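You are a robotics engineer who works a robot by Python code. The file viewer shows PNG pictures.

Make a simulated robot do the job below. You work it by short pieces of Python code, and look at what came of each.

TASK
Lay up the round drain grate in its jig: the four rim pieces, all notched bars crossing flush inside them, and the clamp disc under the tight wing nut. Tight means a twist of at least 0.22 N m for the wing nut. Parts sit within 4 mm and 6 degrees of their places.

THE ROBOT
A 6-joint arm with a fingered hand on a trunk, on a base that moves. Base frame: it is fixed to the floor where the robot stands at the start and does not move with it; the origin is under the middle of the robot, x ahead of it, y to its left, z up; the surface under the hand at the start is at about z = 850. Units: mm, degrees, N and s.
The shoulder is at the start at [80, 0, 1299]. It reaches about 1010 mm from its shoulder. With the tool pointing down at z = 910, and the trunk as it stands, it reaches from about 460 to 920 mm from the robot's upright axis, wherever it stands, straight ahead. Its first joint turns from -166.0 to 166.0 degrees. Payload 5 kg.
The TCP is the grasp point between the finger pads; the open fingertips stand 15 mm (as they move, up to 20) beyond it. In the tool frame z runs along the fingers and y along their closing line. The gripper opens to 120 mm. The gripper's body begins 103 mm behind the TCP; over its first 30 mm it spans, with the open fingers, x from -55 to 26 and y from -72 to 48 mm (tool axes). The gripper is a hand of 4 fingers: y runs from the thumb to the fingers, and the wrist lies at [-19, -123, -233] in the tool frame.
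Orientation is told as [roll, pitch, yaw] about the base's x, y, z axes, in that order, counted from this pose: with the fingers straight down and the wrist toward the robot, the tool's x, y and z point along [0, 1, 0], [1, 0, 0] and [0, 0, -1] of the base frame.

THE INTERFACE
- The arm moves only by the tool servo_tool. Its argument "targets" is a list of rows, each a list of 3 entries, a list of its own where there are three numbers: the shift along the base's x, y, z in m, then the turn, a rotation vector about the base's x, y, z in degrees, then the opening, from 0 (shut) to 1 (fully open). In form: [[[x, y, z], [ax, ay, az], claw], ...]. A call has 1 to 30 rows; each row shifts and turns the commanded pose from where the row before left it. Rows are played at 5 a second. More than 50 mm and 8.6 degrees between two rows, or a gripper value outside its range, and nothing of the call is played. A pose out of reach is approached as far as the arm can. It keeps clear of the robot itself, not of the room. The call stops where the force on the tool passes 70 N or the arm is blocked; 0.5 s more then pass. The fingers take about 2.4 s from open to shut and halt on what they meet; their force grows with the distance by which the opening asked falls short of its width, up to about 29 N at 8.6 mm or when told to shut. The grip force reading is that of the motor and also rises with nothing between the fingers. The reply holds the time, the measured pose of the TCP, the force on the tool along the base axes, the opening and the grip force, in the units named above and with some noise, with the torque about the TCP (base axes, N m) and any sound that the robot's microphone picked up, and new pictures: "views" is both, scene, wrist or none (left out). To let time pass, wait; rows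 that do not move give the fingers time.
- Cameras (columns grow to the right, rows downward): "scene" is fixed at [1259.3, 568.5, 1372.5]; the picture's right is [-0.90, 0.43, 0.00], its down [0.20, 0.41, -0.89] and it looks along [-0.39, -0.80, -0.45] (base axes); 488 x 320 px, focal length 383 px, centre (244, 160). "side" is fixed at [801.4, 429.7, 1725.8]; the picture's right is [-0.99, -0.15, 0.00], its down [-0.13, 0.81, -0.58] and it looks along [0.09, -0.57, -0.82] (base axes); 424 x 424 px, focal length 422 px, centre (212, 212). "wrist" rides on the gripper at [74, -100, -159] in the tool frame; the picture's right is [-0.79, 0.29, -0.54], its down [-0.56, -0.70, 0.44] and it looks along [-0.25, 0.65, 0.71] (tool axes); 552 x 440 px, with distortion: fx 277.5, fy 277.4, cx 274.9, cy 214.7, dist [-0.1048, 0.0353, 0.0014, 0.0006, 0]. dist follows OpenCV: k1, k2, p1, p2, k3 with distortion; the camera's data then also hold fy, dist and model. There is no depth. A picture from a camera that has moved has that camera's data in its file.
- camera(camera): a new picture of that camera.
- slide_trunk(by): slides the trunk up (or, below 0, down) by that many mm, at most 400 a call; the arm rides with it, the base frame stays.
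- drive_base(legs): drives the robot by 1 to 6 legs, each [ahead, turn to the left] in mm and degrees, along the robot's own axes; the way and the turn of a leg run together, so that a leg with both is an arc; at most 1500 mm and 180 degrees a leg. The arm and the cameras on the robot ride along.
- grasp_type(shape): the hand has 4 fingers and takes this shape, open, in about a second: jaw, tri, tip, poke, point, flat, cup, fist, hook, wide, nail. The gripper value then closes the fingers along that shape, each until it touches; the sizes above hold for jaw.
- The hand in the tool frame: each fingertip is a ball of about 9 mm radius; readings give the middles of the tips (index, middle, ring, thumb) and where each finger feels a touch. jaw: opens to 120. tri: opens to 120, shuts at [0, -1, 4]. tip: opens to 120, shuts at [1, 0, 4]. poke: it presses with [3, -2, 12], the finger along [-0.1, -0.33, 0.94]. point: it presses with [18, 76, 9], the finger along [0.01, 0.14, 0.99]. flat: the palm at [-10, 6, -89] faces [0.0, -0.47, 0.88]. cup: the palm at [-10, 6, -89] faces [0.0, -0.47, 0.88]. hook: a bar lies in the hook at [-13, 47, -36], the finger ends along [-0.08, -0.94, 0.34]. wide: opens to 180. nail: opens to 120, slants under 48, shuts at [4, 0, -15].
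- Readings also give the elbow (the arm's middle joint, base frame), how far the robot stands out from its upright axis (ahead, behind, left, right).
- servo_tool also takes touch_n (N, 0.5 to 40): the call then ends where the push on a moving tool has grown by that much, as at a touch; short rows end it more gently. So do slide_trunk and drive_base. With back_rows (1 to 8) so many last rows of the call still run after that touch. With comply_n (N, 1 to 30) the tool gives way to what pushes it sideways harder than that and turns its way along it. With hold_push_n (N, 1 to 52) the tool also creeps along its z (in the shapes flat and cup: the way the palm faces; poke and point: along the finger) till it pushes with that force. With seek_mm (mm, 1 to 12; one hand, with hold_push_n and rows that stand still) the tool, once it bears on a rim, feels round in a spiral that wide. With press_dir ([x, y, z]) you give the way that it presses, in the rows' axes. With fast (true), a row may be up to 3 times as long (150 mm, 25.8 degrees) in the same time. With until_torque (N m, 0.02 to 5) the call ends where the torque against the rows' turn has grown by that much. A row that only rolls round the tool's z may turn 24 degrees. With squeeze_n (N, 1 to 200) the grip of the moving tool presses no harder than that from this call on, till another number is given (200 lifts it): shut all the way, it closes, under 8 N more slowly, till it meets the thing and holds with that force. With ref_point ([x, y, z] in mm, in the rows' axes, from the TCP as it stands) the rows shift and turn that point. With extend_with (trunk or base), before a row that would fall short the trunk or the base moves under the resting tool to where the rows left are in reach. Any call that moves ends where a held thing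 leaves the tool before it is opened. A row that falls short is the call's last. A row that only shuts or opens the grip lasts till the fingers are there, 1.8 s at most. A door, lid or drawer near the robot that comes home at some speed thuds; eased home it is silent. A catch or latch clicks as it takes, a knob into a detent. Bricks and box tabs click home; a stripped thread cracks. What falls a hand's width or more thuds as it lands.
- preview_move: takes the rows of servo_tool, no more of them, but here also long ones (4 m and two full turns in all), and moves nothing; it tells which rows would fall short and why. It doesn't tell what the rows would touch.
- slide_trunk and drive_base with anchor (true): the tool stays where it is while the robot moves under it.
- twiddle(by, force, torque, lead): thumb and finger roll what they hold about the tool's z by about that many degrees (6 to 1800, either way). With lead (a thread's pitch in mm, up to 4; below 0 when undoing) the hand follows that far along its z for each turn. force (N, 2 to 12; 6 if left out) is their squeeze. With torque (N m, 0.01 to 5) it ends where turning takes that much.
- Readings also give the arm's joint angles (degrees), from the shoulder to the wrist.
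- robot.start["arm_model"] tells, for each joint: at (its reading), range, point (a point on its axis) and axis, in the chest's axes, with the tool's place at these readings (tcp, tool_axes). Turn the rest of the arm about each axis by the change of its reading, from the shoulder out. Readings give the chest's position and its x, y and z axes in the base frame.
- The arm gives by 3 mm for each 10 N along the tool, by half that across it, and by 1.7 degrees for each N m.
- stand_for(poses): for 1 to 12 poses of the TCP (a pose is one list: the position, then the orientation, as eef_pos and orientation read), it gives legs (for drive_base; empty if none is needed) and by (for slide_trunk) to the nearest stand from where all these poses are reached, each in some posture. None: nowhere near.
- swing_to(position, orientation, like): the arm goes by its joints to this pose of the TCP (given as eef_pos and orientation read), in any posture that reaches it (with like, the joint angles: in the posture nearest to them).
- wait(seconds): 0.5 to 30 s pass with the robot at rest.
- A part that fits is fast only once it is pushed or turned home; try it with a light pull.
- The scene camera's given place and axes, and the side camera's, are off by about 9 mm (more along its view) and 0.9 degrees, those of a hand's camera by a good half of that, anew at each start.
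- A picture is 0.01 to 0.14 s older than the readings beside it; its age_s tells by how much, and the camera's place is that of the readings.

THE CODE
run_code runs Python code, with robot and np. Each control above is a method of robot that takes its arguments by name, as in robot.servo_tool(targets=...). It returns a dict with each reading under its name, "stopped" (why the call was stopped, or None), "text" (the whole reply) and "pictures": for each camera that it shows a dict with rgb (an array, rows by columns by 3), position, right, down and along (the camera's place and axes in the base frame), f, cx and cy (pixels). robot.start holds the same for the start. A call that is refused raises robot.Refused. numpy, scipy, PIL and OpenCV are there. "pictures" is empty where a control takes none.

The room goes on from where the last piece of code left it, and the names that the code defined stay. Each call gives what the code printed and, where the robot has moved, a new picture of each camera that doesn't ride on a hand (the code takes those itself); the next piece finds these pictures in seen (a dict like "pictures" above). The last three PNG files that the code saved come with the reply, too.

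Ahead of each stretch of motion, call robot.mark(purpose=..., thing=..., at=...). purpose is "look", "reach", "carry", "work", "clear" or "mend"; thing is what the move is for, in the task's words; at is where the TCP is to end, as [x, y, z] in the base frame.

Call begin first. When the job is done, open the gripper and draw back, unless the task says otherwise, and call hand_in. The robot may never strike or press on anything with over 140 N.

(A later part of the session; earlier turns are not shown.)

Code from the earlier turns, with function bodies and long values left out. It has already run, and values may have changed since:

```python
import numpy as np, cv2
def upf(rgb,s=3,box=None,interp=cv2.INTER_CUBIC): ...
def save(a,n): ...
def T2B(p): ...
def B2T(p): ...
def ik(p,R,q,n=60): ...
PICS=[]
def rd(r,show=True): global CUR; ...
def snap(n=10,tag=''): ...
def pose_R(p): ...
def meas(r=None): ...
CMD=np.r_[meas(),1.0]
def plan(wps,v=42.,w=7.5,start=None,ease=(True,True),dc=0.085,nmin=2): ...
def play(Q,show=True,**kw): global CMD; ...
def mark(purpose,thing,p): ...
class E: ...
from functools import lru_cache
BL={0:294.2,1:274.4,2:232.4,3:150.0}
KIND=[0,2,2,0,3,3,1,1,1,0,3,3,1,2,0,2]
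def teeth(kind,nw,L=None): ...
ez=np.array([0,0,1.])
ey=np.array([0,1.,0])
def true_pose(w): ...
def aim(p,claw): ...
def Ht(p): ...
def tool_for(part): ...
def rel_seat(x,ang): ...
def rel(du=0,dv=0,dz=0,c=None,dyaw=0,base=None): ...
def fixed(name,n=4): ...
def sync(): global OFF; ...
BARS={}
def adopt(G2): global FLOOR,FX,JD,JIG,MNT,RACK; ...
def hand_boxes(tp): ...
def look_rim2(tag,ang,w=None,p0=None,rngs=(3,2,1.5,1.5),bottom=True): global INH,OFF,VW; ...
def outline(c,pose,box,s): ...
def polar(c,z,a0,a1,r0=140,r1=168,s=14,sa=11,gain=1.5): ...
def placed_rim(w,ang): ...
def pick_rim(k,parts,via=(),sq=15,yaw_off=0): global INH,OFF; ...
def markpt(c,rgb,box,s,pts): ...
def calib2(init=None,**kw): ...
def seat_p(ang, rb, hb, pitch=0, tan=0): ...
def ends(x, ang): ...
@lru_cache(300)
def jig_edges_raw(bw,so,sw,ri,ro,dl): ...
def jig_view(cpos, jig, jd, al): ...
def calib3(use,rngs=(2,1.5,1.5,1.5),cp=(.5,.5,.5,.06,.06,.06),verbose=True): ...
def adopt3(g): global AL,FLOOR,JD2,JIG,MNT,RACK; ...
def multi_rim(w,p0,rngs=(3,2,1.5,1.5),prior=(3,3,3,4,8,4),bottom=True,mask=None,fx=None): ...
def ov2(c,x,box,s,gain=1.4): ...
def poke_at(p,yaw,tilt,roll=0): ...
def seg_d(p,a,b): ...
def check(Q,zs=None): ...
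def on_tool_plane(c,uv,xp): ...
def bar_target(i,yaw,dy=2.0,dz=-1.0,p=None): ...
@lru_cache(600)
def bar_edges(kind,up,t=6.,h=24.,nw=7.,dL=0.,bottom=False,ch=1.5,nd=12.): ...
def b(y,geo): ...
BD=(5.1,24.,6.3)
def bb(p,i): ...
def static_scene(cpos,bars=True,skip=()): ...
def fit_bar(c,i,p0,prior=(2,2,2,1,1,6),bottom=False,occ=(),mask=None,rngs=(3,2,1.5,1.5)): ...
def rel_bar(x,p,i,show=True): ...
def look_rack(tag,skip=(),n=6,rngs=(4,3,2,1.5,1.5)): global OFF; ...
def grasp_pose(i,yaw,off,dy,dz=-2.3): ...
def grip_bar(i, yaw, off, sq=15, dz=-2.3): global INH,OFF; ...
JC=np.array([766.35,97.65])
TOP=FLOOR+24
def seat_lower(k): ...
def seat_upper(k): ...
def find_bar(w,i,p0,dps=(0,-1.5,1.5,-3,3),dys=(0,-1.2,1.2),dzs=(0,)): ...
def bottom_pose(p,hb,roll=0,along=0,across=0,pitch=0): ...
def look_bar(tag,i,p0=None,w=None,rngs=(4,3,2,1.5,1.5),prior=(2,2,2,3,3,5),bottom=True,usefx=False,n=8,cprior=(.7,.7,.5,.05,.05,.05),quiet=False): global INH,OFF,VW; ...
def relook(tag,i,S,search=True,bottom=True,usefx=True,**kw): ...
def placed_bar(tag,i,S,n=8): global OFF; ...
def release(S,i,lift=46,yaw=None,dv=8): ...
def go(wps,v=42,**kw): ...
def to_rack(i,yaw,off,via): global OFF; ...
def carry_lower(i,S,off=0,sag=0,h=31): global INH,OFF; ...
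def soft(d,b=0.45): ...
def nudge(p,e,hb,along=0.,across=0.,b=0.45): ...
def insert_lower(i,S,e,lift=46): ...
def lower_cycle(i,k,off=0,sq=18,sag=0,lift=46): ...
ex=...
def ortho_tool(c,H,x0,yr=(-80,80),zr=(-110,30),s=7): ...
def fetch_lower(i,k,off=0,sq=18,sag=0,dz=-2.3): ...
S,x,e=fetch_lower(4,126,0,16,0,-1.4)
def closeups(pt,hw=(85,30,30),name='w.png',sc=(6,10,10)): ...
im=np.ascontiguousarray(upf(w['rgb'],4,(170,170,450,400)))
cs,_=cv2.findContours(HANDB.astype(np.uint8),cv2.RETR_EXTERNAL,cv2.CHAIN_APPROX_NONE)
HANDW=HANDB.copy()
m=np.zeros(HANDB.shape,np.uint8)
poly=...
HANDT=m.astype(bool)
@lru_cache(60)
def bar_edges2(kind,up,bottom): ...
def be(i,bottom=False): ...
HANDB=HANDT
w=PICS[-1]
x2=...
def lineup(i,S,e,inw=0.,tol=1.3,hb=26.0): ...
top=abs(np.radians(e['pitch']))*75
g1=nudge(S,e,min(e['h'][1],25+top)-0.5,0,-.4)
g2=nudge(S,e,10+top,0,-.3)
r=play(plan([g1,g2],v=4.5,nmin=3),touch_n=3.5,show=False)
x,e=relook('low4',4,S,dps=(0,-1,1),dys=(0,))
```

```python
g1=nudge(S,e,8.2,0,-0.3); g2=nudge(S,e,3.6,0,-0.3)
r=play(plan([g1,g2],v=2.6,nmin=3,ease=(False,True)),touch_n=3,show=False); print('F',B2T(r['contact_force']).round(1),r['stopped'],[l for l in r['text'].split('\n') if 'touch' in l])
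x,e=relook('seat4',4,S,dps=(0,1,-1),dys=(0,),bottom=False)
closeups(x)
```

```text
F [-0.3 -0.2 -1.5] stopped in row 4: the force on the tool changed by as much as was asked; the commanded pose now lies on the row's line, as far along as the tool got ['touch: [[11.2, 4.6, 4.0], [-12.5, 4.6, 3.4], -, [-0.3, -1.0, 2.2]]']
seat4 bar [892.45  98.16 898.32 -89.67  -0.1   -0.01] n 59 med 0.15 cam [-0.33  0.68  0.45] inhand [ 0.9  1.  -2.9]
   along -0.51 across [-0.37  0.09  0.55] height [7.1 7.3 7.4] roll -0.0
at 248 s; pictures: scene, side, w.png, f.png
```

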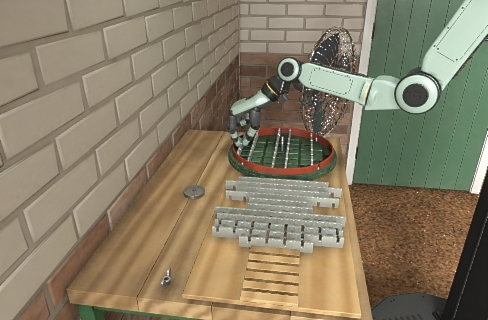

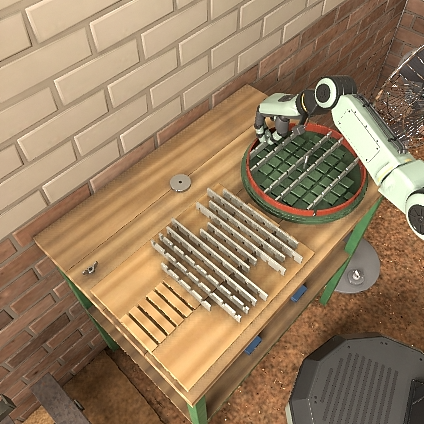

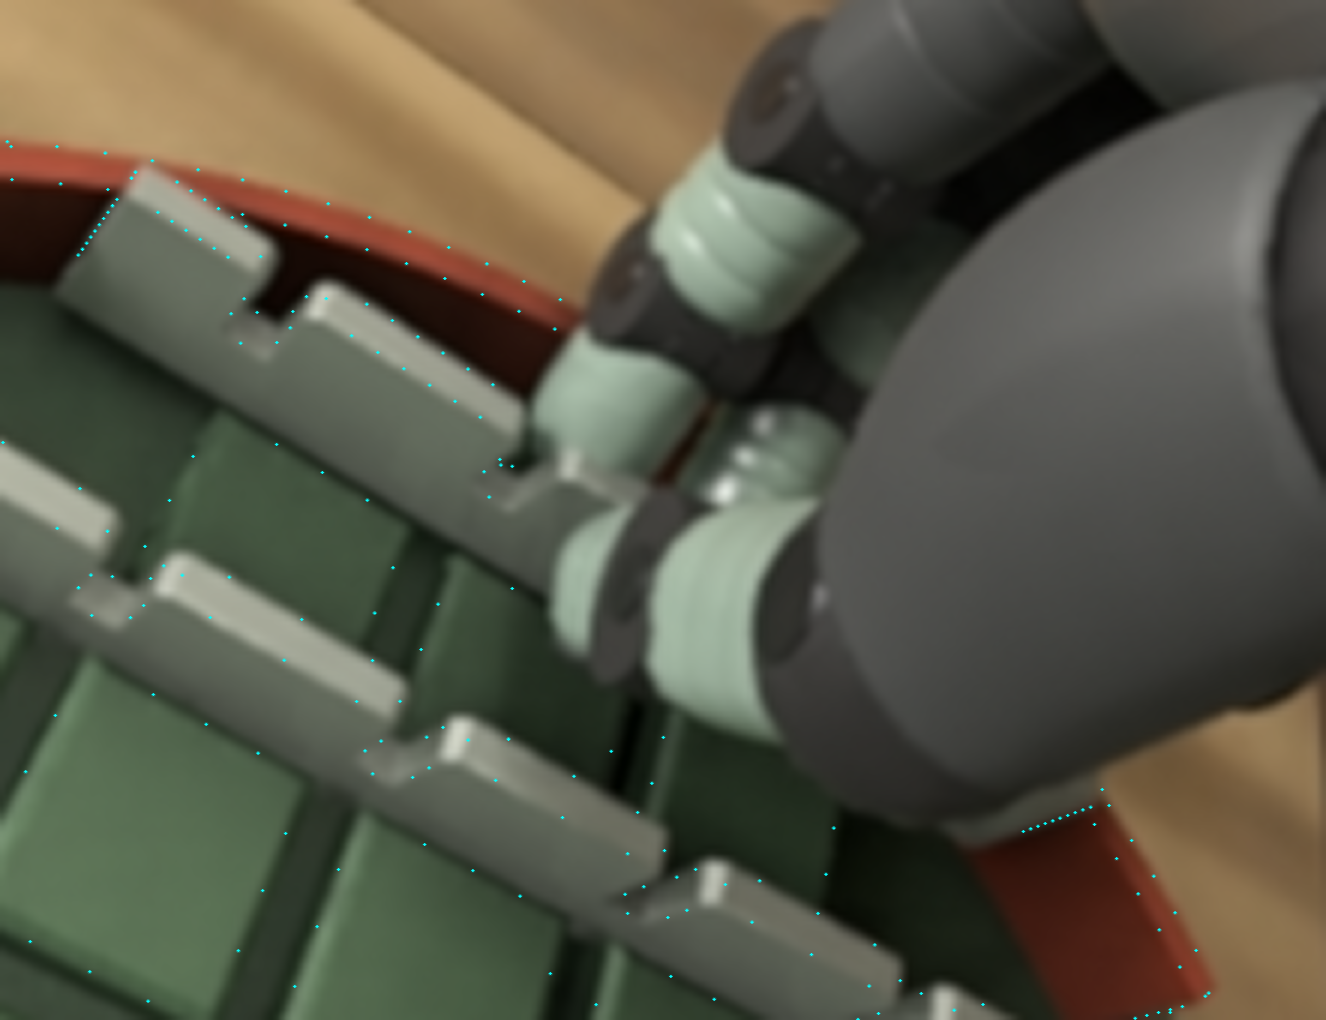

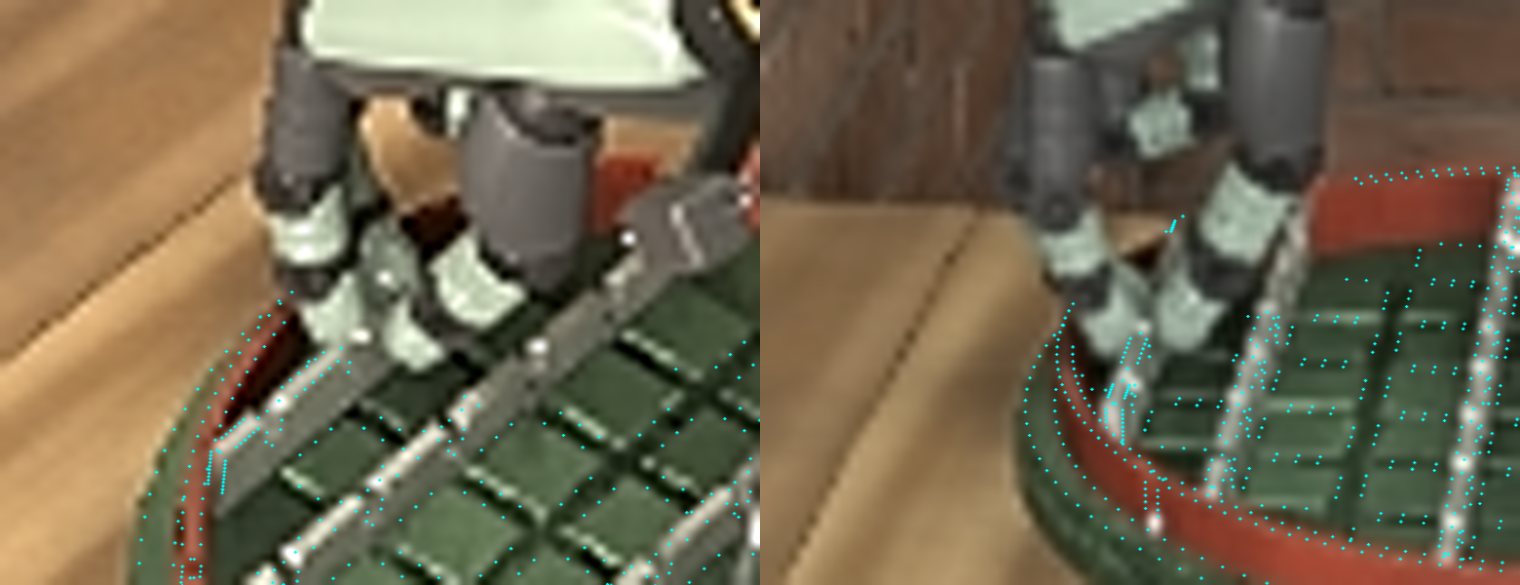

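```python
w=PICS[-1]
x=look_bar('re',4,p0=x,w=w,rngs=(3,2,1.5,1.5,1.25),usefx=True,bottom=True); e=rel_bar(x,S,4)
tp=true_pose(w); tp[:3]+=w['dc'][:3]; H=Ht(tp); print(tp,CMD,meas(),CUR['fingertips'])
print(CUR['text'])
c=fixed('scene',16)
im=ortho_tool(c,H,11,yr=(-50,60),zr=(-50,30),s=11)
Hi=np.linalg.inv(H)
for P in ([JC[0]+149.6,JC[1]+11,TOP,1],[JC[0]+154.6,JC[1]+11,TOP,1]):
    q=Hi@P; print(q); cv2.circle(im,(int((q[1]+50)*11),int((q[2]+50)*11)),4,(255,255,0),-1)
for f in CUR['fingertips']:
    cv2.circle(im,(int((f[1]+50)*11),int((f[2]+50)*11)),88,(255,0,255),1)
save(im,'h.png')
```

```text
re bar [892.5   98.18 898.02 -89.67   0.08  -0.51] n 72 med 0.17 cam [-0.33  0.68  0.45] inhand [ 0.9  1.  -2.6]
   along -0.61 across [-0.51 -0.06  0.39] height [7.1 7.  6.9] roll -0.5
[891.72674738  97.29079199 895.37202199  -0.64360244   4.96643163   0.43866887] [892.08579489  97.549703   896.6         -0.64662212   5.           0.5          0.        ] [892.08579489  97.549703   896.6         -0.64662212   5.           0.5       ] [[10.3, 10.4, 4.2], [-11.9, 10.9, 4.2], [-32.7, -4.9, -77.4], [-0.1, -8.5, 1.5]]
clock: 247.7
eef_pos: [793.0, -420.1, 896.6]
orientation: [0.5, -5.0, -34.8]
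contact_force: [-0.4, 0.0, -1.5]
moment: [0.0, -0.04, -0.02]
finger_gap: 4.8
finger_force: 15.5
shape: tri
fingertips: [[10.3, 10.4, 4.2], [-11.9, 10.9, 4.2], [-32.7, -4.9, -77.4], [-0.1, -8.5, 1.5]]
touch: [[11.2, 4.6, 4.0], [-12.5, 4.6, 3.4], -, [-0.3, -1.0, 2.2]]
joint angles: [40.5, 17.8, 0.0, 80.4, 17.2, -59.6, -25.2]
elbow: [476.4, -70.5, 1110.3]
joints allow a turn about the tool's z of: [130.0, -80.0]
trunk travel left (down, up): [-763.0, 77.0]
robot x, y, heading: [308.5, 85.2, -16.1]
stands out: [658.0, 296.0, 338.0, 416.0]
chest position: [308.8, 85.5, 1483.4]
chest axes: [[0.9607, -0.2775, -0.0001], [0.2775, 0.9607, 0.0002], [0.0001, -0.0002, 1.0]]
stops so far: 1
stopped in row 4: the force on the tool changed by as much as was asked; the commanded pose now lies on the row's line, as far along as the tool got
[11.58123916 23.62871589  6.489597    1.        ]
[11.63408741 28.60962958  6.9228474   1.        ]
at 248 s; pictures: h.png
```

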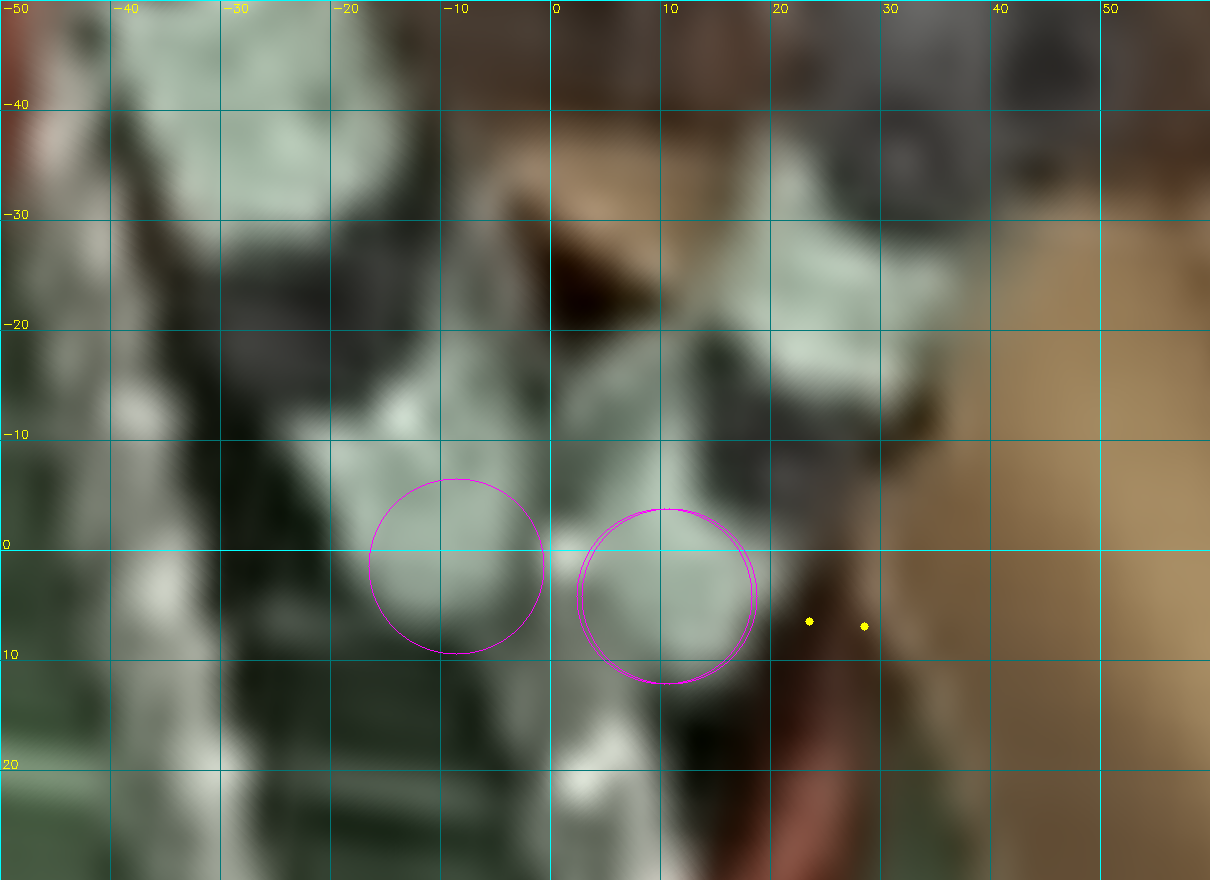

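```python
g2=rel(0,-0.3,-4.6)
r=play(plan([g2],v=1.6,nmin=3,ease=(False,True)),touch_n=6,show=False); print('F',B2T(r['contact_force']).round(1),B2T(r['moment']).round(2),r['stopped'],[l for l in r['text'].split('\n') if 'touch' in l])
x,e=relook('seat4',4,S,dps=(0,1,-1),dys=(0,),bottom=False)
closeups(x)
```

```text
F [-1.   0.3  0.9] [-0.01 -0.07  0.02] None ['touch: [[11.2, 4.1, 4.9], [-12.4, 10.7, 4.1], -, [-0.3, -0.8, 1.9]]']
seat4 bar [892.63  97.9  895.77 -89.96  -0.1   -0.08] n 62 med 0.19 cam [-0.15 -1.84 -0.28] inhand [ 0.8  0.8 -2.4]
   along -0.25 across [0.16 0.24 0.33] height [4.6 4.7 4.9] roll -0.1
at 249 s; pictures: scene, side, w.png, f.png
```

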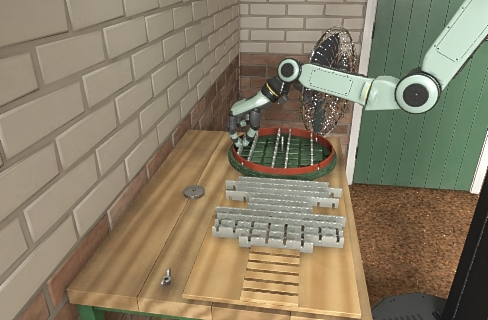

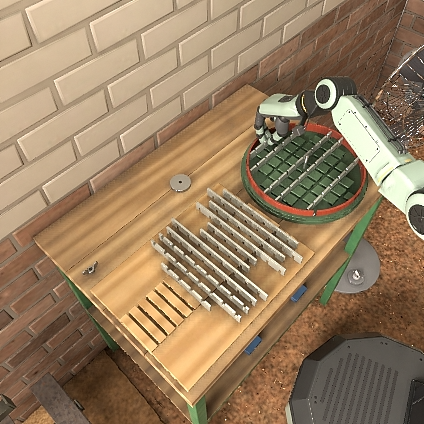

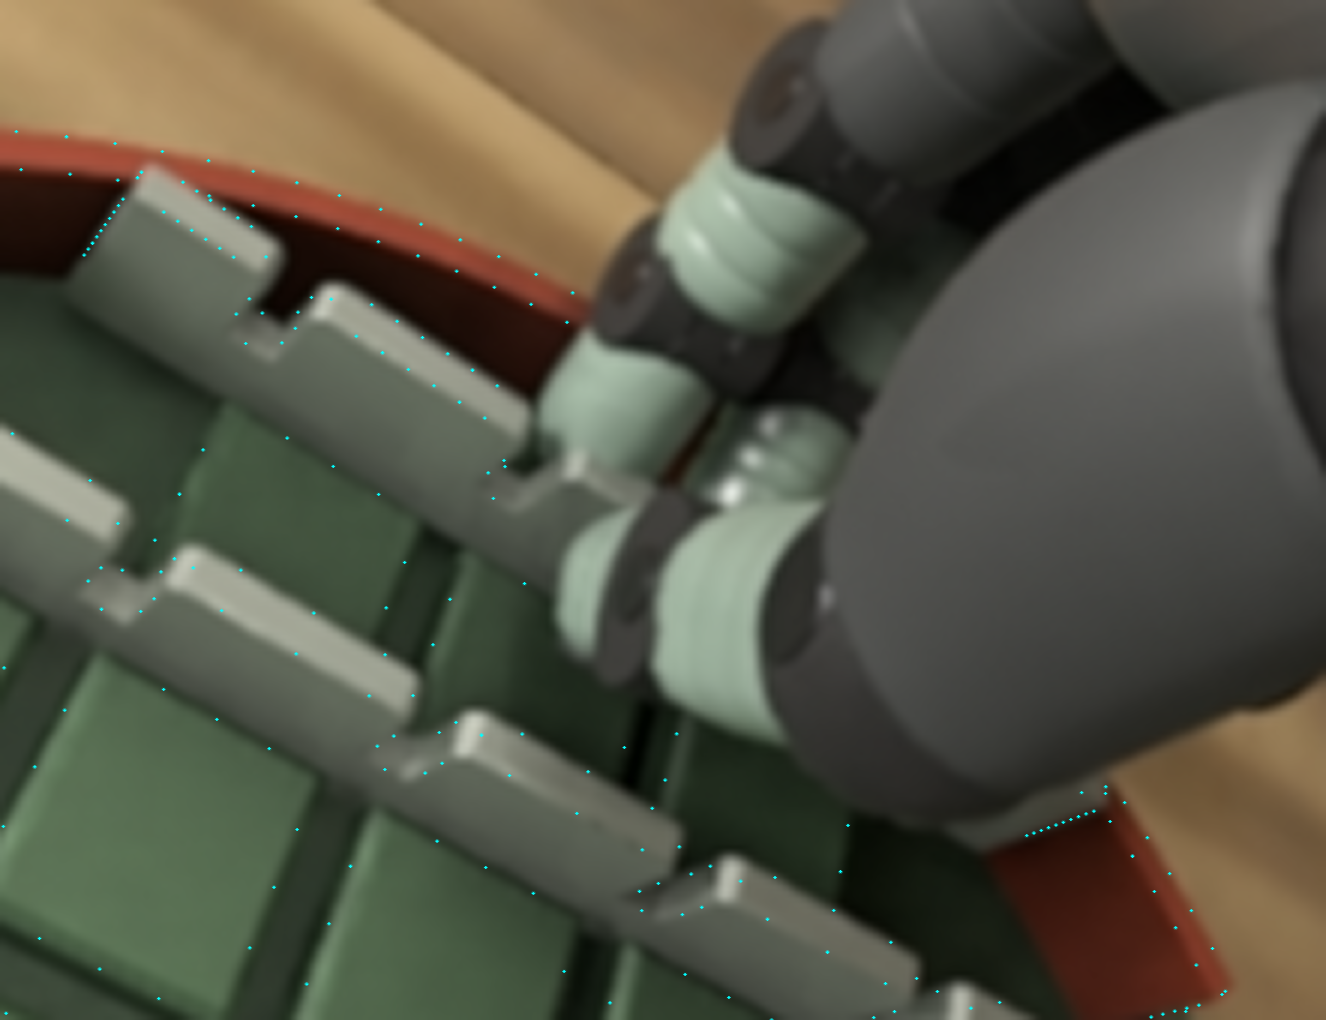

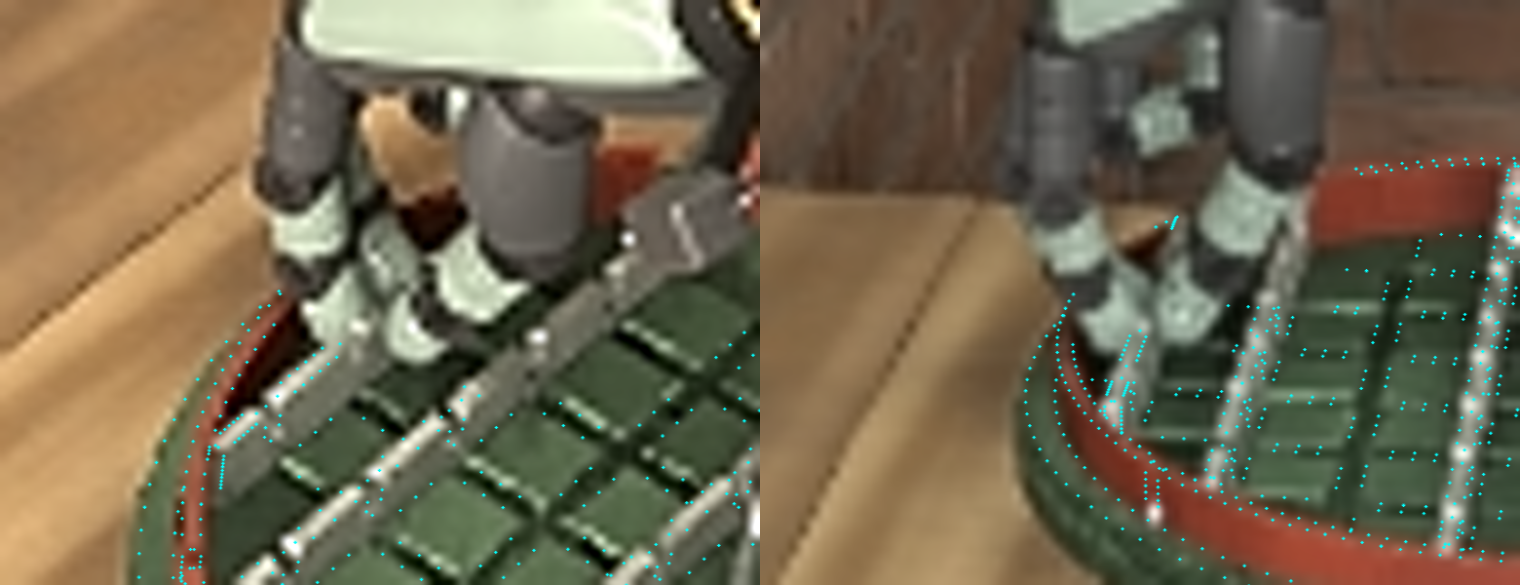

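```python
mark('clear','notched bar',rel(-3,8,46))
r=play([rel(-0.3,0,0,0.06),rel(-1.3,0,0.3,0.068),rel(-1.6,0,0.8,0.068),rel(-1.6,0,0.8,0.068)])
x,e=placed_bar('drop4',4,S)
closeups(x)
```

```text
t 249.8 pose [890.18, 96.26, 892.6, -0.65, 5.1, 0.4] err [-0.3, -0.99, -0.2, -0.0, 0.1, -0.1] F [-1.2, 0.7, 0.9] M [-0.03, -0.04, 0.02] gap 7.2 ff 0.0 tips [11.4, 12.0, 4.8] [1.3, -10.4, 3.0] ['touch: [-, [-12.1, 20.7, 4.9], -, [-0.5, -1.1, 4.0]]']
drop4 bar [890.85  97.06 892.01 -90.35   0.11   0.71] n 64 med 0.22 cam [ 0.29 -0.26 -0.13] inhand [0.3 0.5 0.7]
   along 0.50 across [-0.77 -1.21 -1.64] height [1.1 1.  0.8] roll 0.7
at 250 s; pictures: scene, side, w.png, f.png
```

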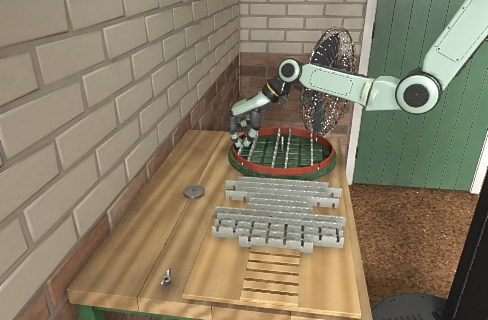

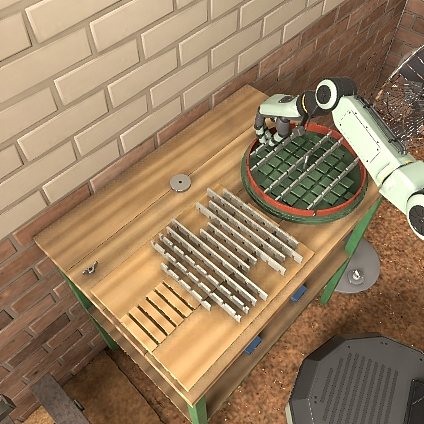

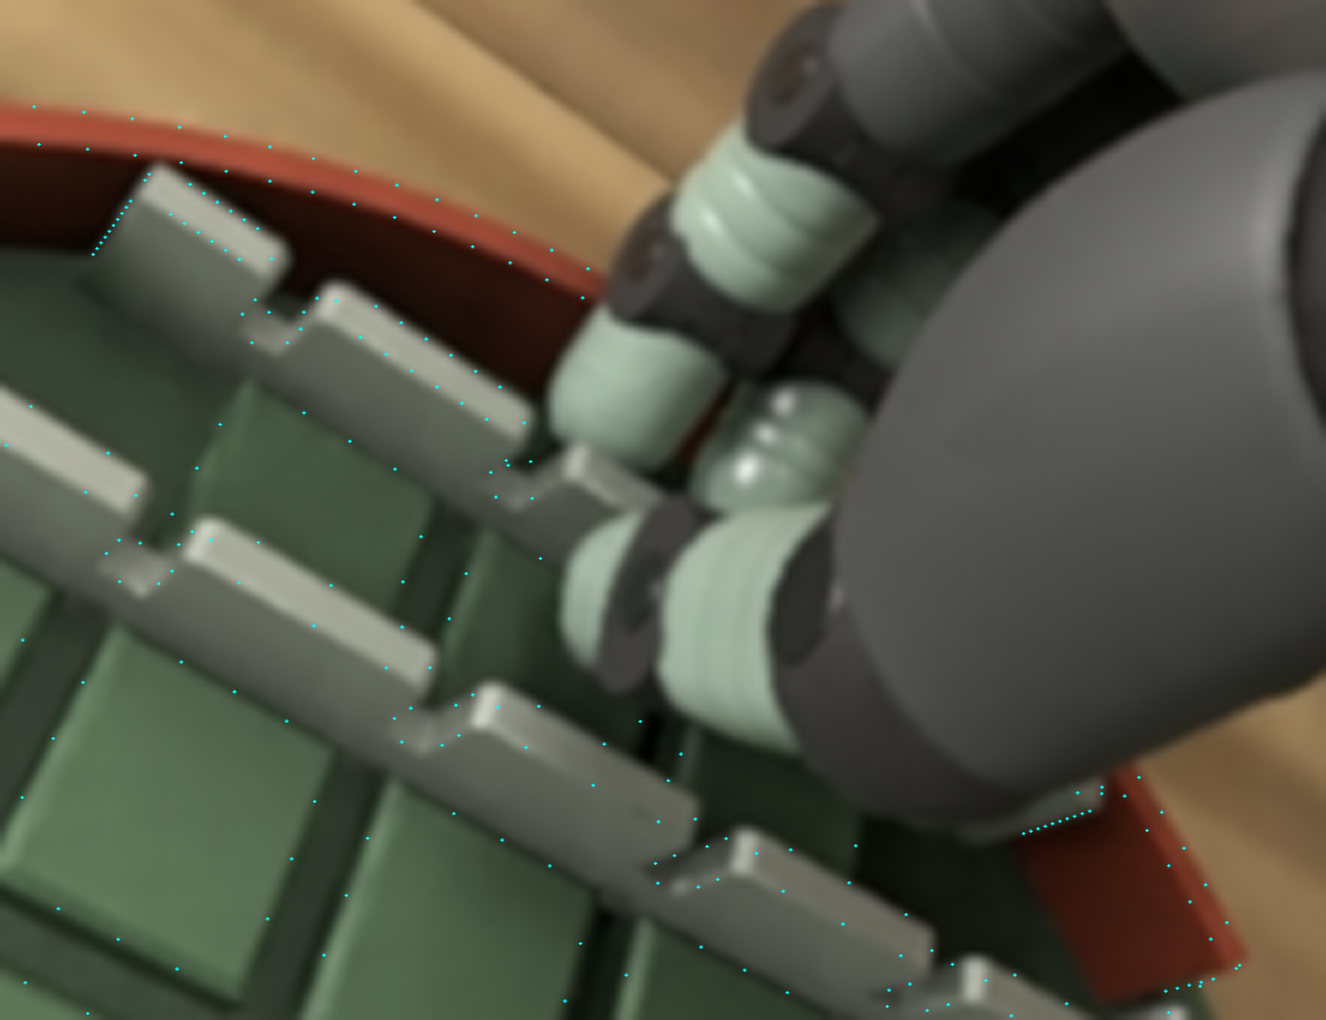

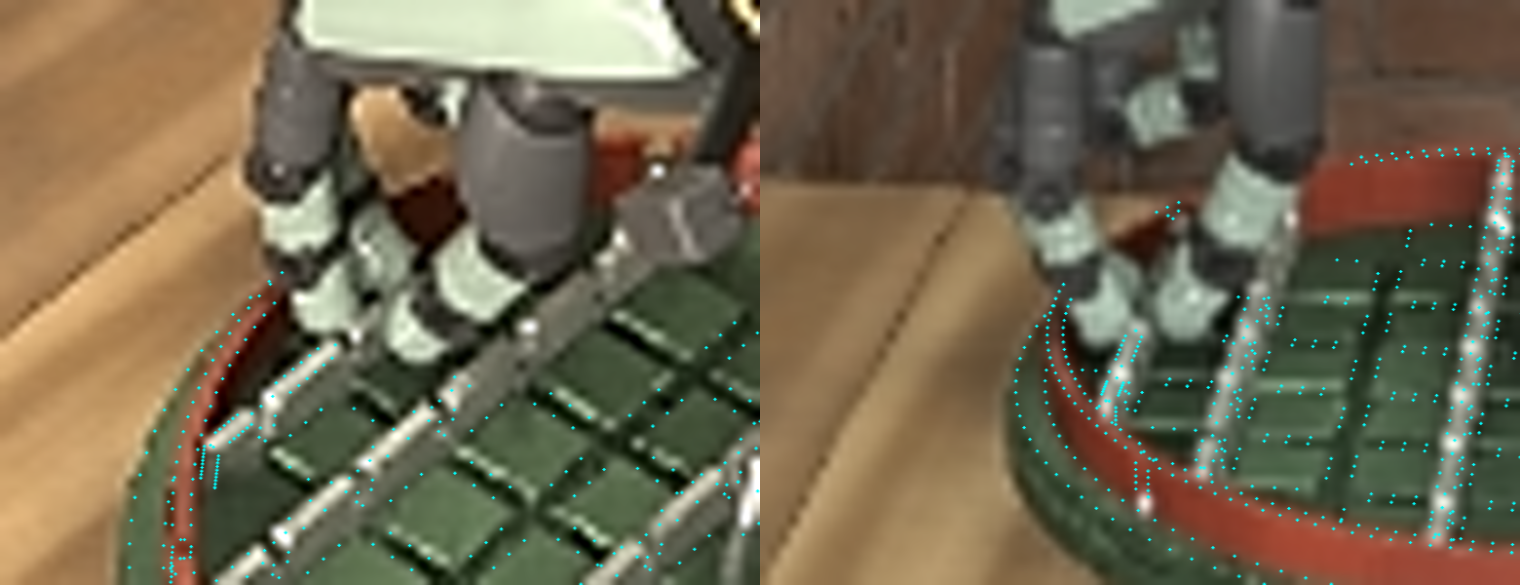

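```python
def lift_off(S,i,g,v=22,first=17):
    play(plan([rel(0,0,first),g],v=v),show=False)
    x,e=placed_bar('done%d'%i,i,S); BARS[i]=x; return x,e
g=rel(-8,14,46); g[4:6]*=0.3
x,e=lift_off(S,4,g)
closeups(x); print(CUR['fingertips'])
```

```text
done4 bar [891.93  97.41 892.3  -90.36   0.06  -0.55] n 74 med 0.20 cam [ 0.73 -1.01 -0.89] inhand [-15.2   7.6  46.5]
   along 0.17 across [-0.2  -0.64 -1.09] height [1.3 1.3 1.2] roll -0.5
[[11.1, 12.9, 5.2], [-12.3, 12.9, 5.3], [-32.8, -8.3, -66.0], [-1.4, -13.7, 4.0]]
at 251 s; pictures: scene, side, w.png, f.png
```

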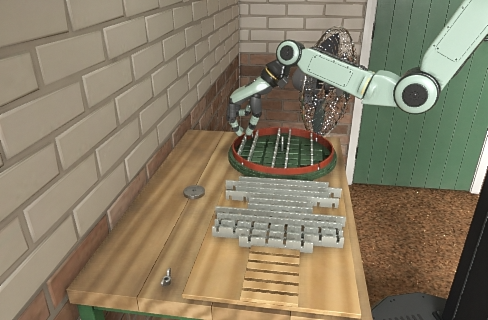

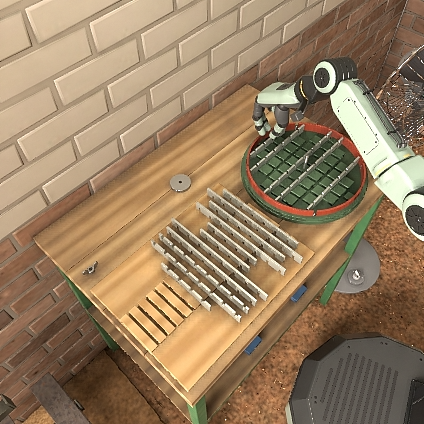

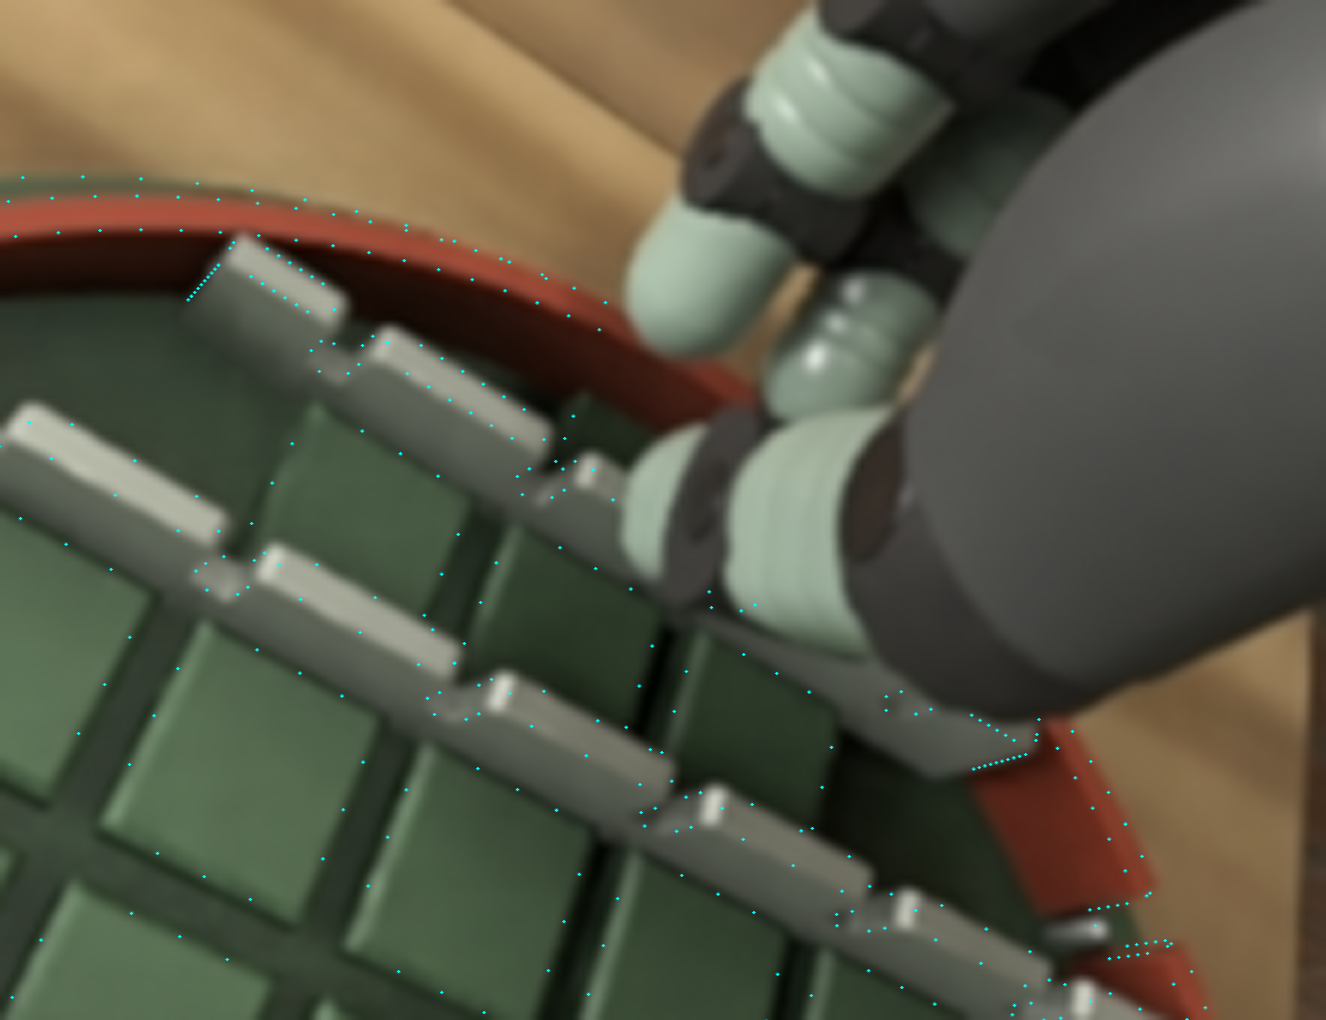

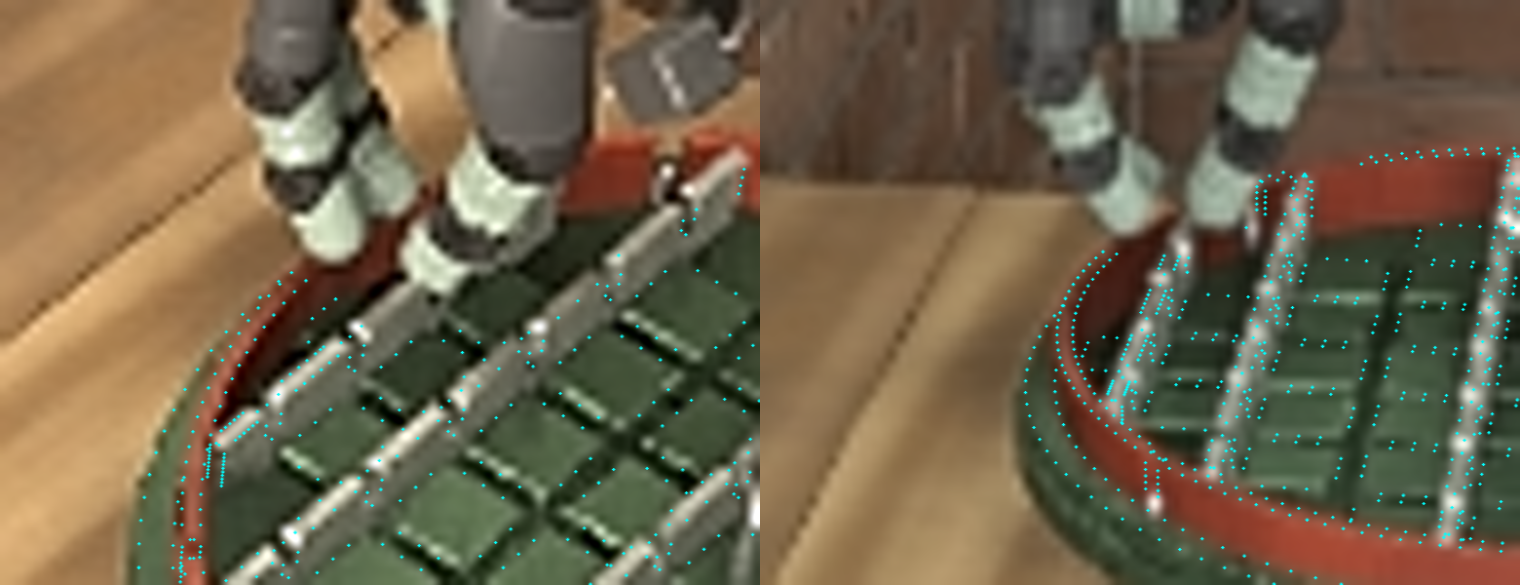

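```python
_snap=snap
def snap(n=10,tag=''):
    global HANDB
    HANDB=HANDT if CUR['finger_force']>5 else HANDW
    return _snap(n,tag)
for j in robot.start['arm_model']['joints'] if 'joints' in robot.start['arm_model'] else [robot.start['arm_model']]: print(j)
def joints_for(b,zs=None,q=None):
    Rc=np.array(CUR['chest axes']).T; pc=np.array(CUR['chest position'],float).copy()
    if zs: pc[2]=zs
    q=np.array(CUR['joint angles'],float) if q is None else q
    Q=plan([np.r_[b[:6],CMD[6]]],v=42,ease=(False,False))
    for p in Q: q,e,pts=ik(Rc.T@(T2B(p[:3])-pc),Rc.T@pose_R(p),q,30)
    return q.round(0),round(e,1),B2T(Rc@pts[2]+pc).round(0),B2T(Rc@pts[4]+pc).round(0)
print(joints_for([640,97,889,0,4,0]))
for zs in (1483,1555):
  for b in ([751,305,885,-90,0,0],[751,480,885,-90,0,0],[766,223,895,-90,4,0],[766,97,895,-90,4,0],[766,-29,895,-90,4,0]):
    print(zs,b,joints_for(b,zs))
```

```text
{'at': [25.16, 48.15, 0.0, 102.05, 16.38, -114.98, -13.49], 'range': [[-164.0, 164.0], [-66.0, 124.0], [0.0, 0.0], [2.0, 147.0], [-164.0, 164.0], [-115.0, 115.0], [-172.0, 172.0]], 'point': [[79.9, 0.1, 105.1], [79.9, 0.1, 0.1], [162.2, -38.6, -81.4], [377.7, -139.8, -242.7], [457.1, -177.1, -167.5], [561.0, -225.9, 33.1], [603.1, -225.9, -22.8]], 'axis': [[0.0001, -0.0001, -1.0], [-0.4252, -0.9051, 0.0], [0.0, 0.0, 0.0], [-0.4252, -0.9051, 0.0], [0.4497, -0.2112, 0.8679], [-0.1865, -0.9724, -0.1401], [0.6019, -0.0004, -0.7986]], 'slides': [False, False, False, False, False, False, False], 'tcp': [683.9, -206.6, -199.9], 'tool_axes': [[0.0002, 1.0, -0.0004], [1.0, -0.0002, 0.0001], [0.0001, -0.0004, -1.0]]}
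(array([ 59., -12.,   0., 115.,  27., -71., -43.]), np.float64(0.0), array([ 245.,  302., 1078.]), array([ 501.,   78., 1113.]))
1483 [751, 305, 885, -90, 0, 0] (array([  -1.,   14.,    0.,   86.,  -37., -110.,  100.]), np.float64(0.0), array([ 409.,  314., 1097.]), array([ 732.,  428., 1118.]))
1483 [751, 480, 885, -90, 0, 0] (array([ -18.,   27.,    0.,   66.,  -32., -114.,  119.]), np.float64(0.0), array([ 457.,  399., 1137.]), array([ 732.,  603., 1118.]))
1483 [766, 223, 895, -90, 4, 0] (array([   7.,   13.,    0.,   87.,  -42., -105.,   92.]), np.float64(0.0), array([ 412.,  295., 1096.]), array([ 747.,  362., 1119.]))
1483 [766, 97, 895, -90, 4, 0] (array([ 22.,  12.,   0.,  88., -41., -95.,  80.]), np.float64(0.0), array([ 406.,  261., 1094.]), array([ 747.,  236., 1119.]))
1483 [766, -29, 895, -90, 4, 0] (array([ 37.,  16.,   0.,  83., -39., -85.,  70.]), np.float64(0.0), array([ 423.,  221., 1103.]), array([ 747.,  110., 1119.]))
1555 [751, 305, 885, -90, 0, 0] (array([  -1.,   14.,    0.,   73.,  -35., -100.,  107.]), np.float64(0.0), array([ 413.,  316., 1170.]), array([ 732.,  428., 1118.]))
1555 [751, 480, 885, -90, 0, 0] (array([ -18.,   29.,    0.,   50.,  -30., -102.,  126.]), np.float64(0.0), array([ 469.,  408., 1219.]), array([ 732.,  603., 1118.]))
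1555 [766, 223, 895, -90, 4, 0] (array([  7.,  14.,   0.,  74., -40., -96., 100.]), np.float64(0.0), array([ 415.,  296., 1169.]), array([ 747.,  362., 1119.]))
1555 [766, 97, 895, -90, 4, 0] (array([ 22.,  13.,   0.,  76., -41., -86.,  88.]), np.float64(0.0), array([ 409.,  260., 1167.]), array([ 747.,  236., 1119.]))
1555 [766, -29, 895, -90, 4, 0] (array([ 37.,  17.,   0.,  70., -40., -75.,  78.]), np.float64(0.0), array([ 428.,  219., 1176.]), array([ 747.,  110., 1119.]))
at 251 s; pictures: none, as the robot has not moved
```

```python
S,x,e=fetch_lower(5,-126,0,16,0,-1.6)
print(CUR['fingertips'],CUR['finger_force'])
closeups(x)
```

```text
n 16 q4min 80 q6min -93 arm-over-bench 165 fan 120 err 0.0
hover [ 0.15  1.64 18.09 -0.14 -0.04  0.33] cam [-0.48 -0.28 -0.62] 398 0.17 thumb [-1.4, -13.7, 4.0]
down [ 0.77 -0.63 -0.33 -0.19  0.19 -0.15] F [ 0.3 -0.6 -0.6] None
t 258.2 pose [750.88, 553.99, 886.8, 89.65, -0.0, -0.2] err [-0.12, 0.6, 0.96, -0.07, -0.04, 0.13] F [0.1, 1.3, -0.4] M [0.03, 0.04, 0.04] gap 5.2 ff 16.1 tips [10.4, 10.7, 3.6] [-0.9, -8.4, 2.6] ['mean force: [-0.35, 0.71, -0.3]', 'touch: [[9.9, 4.3, 4.7], [-10.5, 3.7, 3.8], -, [0.1, -0.8, 2.7]]']
grip5 bar [750.59 556.15 886.99  -0.2    0.08  -2.27] n 63 med 0.09 cam [-0.36  0.49 -0.27] inhand [ 0.2  1.6 -1.5]
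n 20 q4min 79 q6min -92 arm-over-bench 158 fan 99 err 0.0
over5 bar [639.88  99.29 921.54 -89.7    0.23  -2.91] n 75 med 0.11 cam [ 0.24 -1.31 -0.04] inhand [ 0.4  1.1 -1.7]
   along -1.68 across [-2.11 -1.69 -1.27] height [30.8 30.5 30.2] roll -2.9
[[10.4, 10.7, 3.6], [-11.0, 10.5, 4.2], [-33.0, -5.2, -78.2], [-0.9, -8.4, 2.6]] 15.7
at 263 s; pictures: scene, side, w.png, f.png
```

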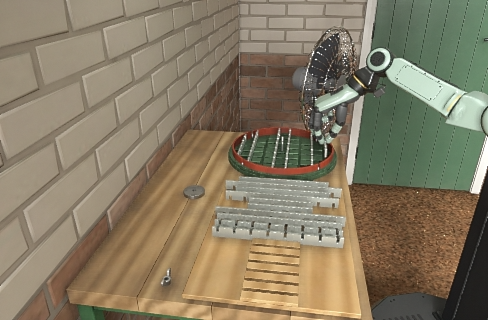

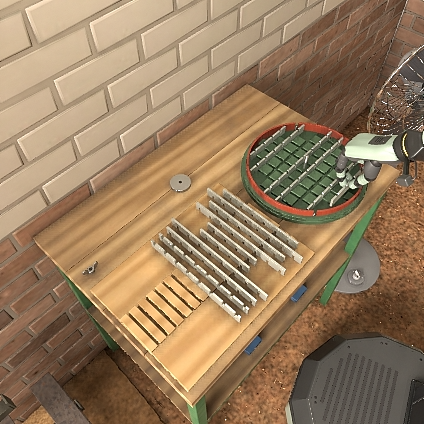

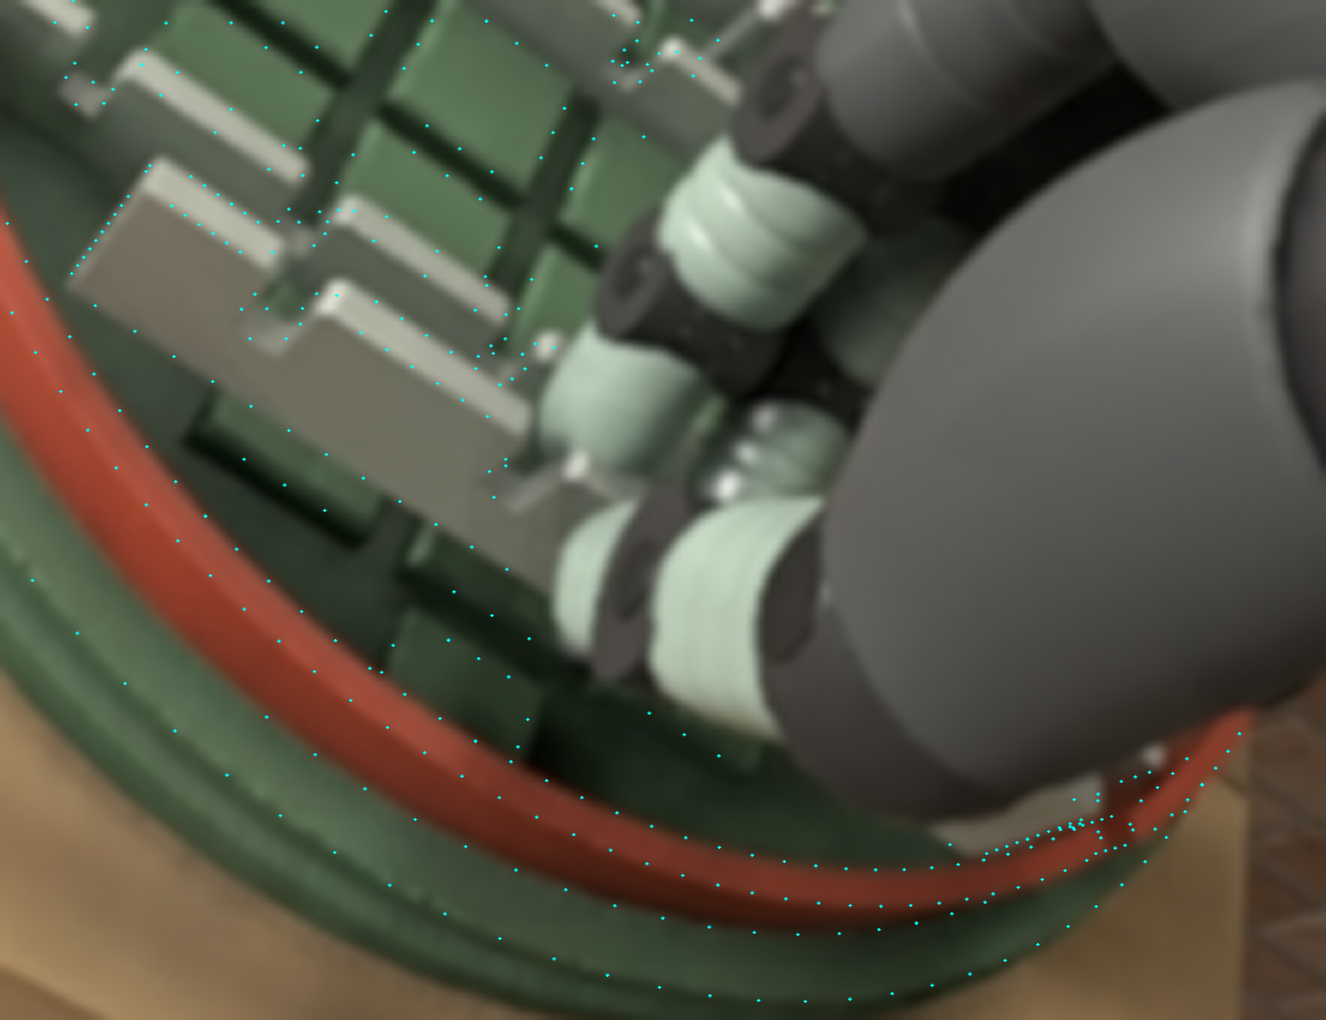

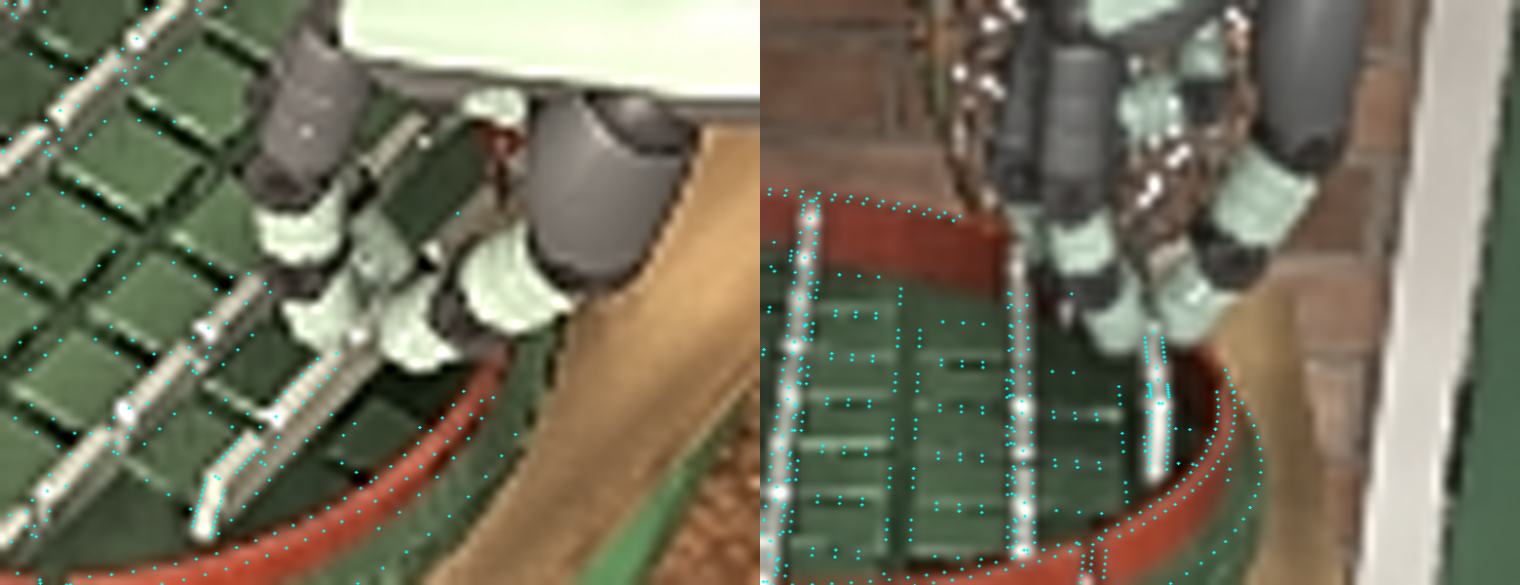

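```python
def lower_in(i,S,e,inw=0.,hend=-1.0,tn=5):
    L=BL[KIND[i]]/2; e=lineup(i,S,e,inw)
    top=abs(np.radians(e['pitch']))*L
    g1=nudge(S,e,min(e['h'][1],25+top)-0.5,0,inw); g2=nudge(S,e,10+top,0,inw*.6)
    r=play(plan([g1,g2],v=4.5,nmin=3),touch_n=4,show=False); x,e=relook('low%d'%i,i,S,dps=(0,-1,1),dys=(0,))
    assert not r['stopped'] and np.abs(e['across']).max()<2.2,r['stopped']
    g1=nudge(S,e,8+top); g2=nudge(S,e,hend)
    r=play(plan([g1,g2],v=2.8,nmin=3,ease=(False,True)),touch_n=tn,show=False); print('F',B2T(r['contact_force']).round(1),r['stopped'],[l for l in r['text'].split('\n') if 'touch' in l])
    return relook('seat%d'%i,i,S,dps=(0,1,-1),dys=(0,),bottom=False)
x,e=lower_in(5,S,e,0.5,1.0,5.5)
closeups(x)
```

```text
line5 bar [642.16  95.75 917.71 -90.18  -0.18  -1.39] n 72 med 0.10 cam [ 0.84  0.53 -0.42] inhand [ 0.5  1.3 -1.4]
   along 2.02 across [1.44 1.23 1.02] height [26.4 26.7 26.9] roll -1.4
line5 bar [642.3   97.82 917.37 -90.12  -0.21  -1.22] n 75 med 0.13 cam [ 0.7  -1.24  0.7 ] inhand [ 0.5  1.2 -1.7]
   along -0.04 across [1.57 1.43 1.3 ] height [26.1 26.3 26.6] roll -1.2
low5 bar [641.78  97.22 901.48 -90.03  -0.21  -1.9 ] n 63 med 0.21 cam [-0.34  0.37 -0.03] inhand [ 0.3  1.3 -1.4]
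   along 0.56 across [0.64 0.63 0.62] height [10.2 10.5 10.7] roll -1.9
F [-0.4  0.3  0.9] None ['touch: [[11.3, 4.0, 4.1], [-11.7, 4.3, 2.5], -, [-0.2, -1.2, 3.8]]']
seat5 bar [641.25  97.46 891.73 -90.25  -0.15  -1.7 ] n 46 med 0.18 cam [0.81 0.17 0.72] inhand [-0.   1.2 -1.7]
   along 0.29 across [ 0.48  0.19 -0.11] height [0.5 0.7 0.9] roll -1.7
at 268 s; pictures: scene, side, w.png, f.png
```

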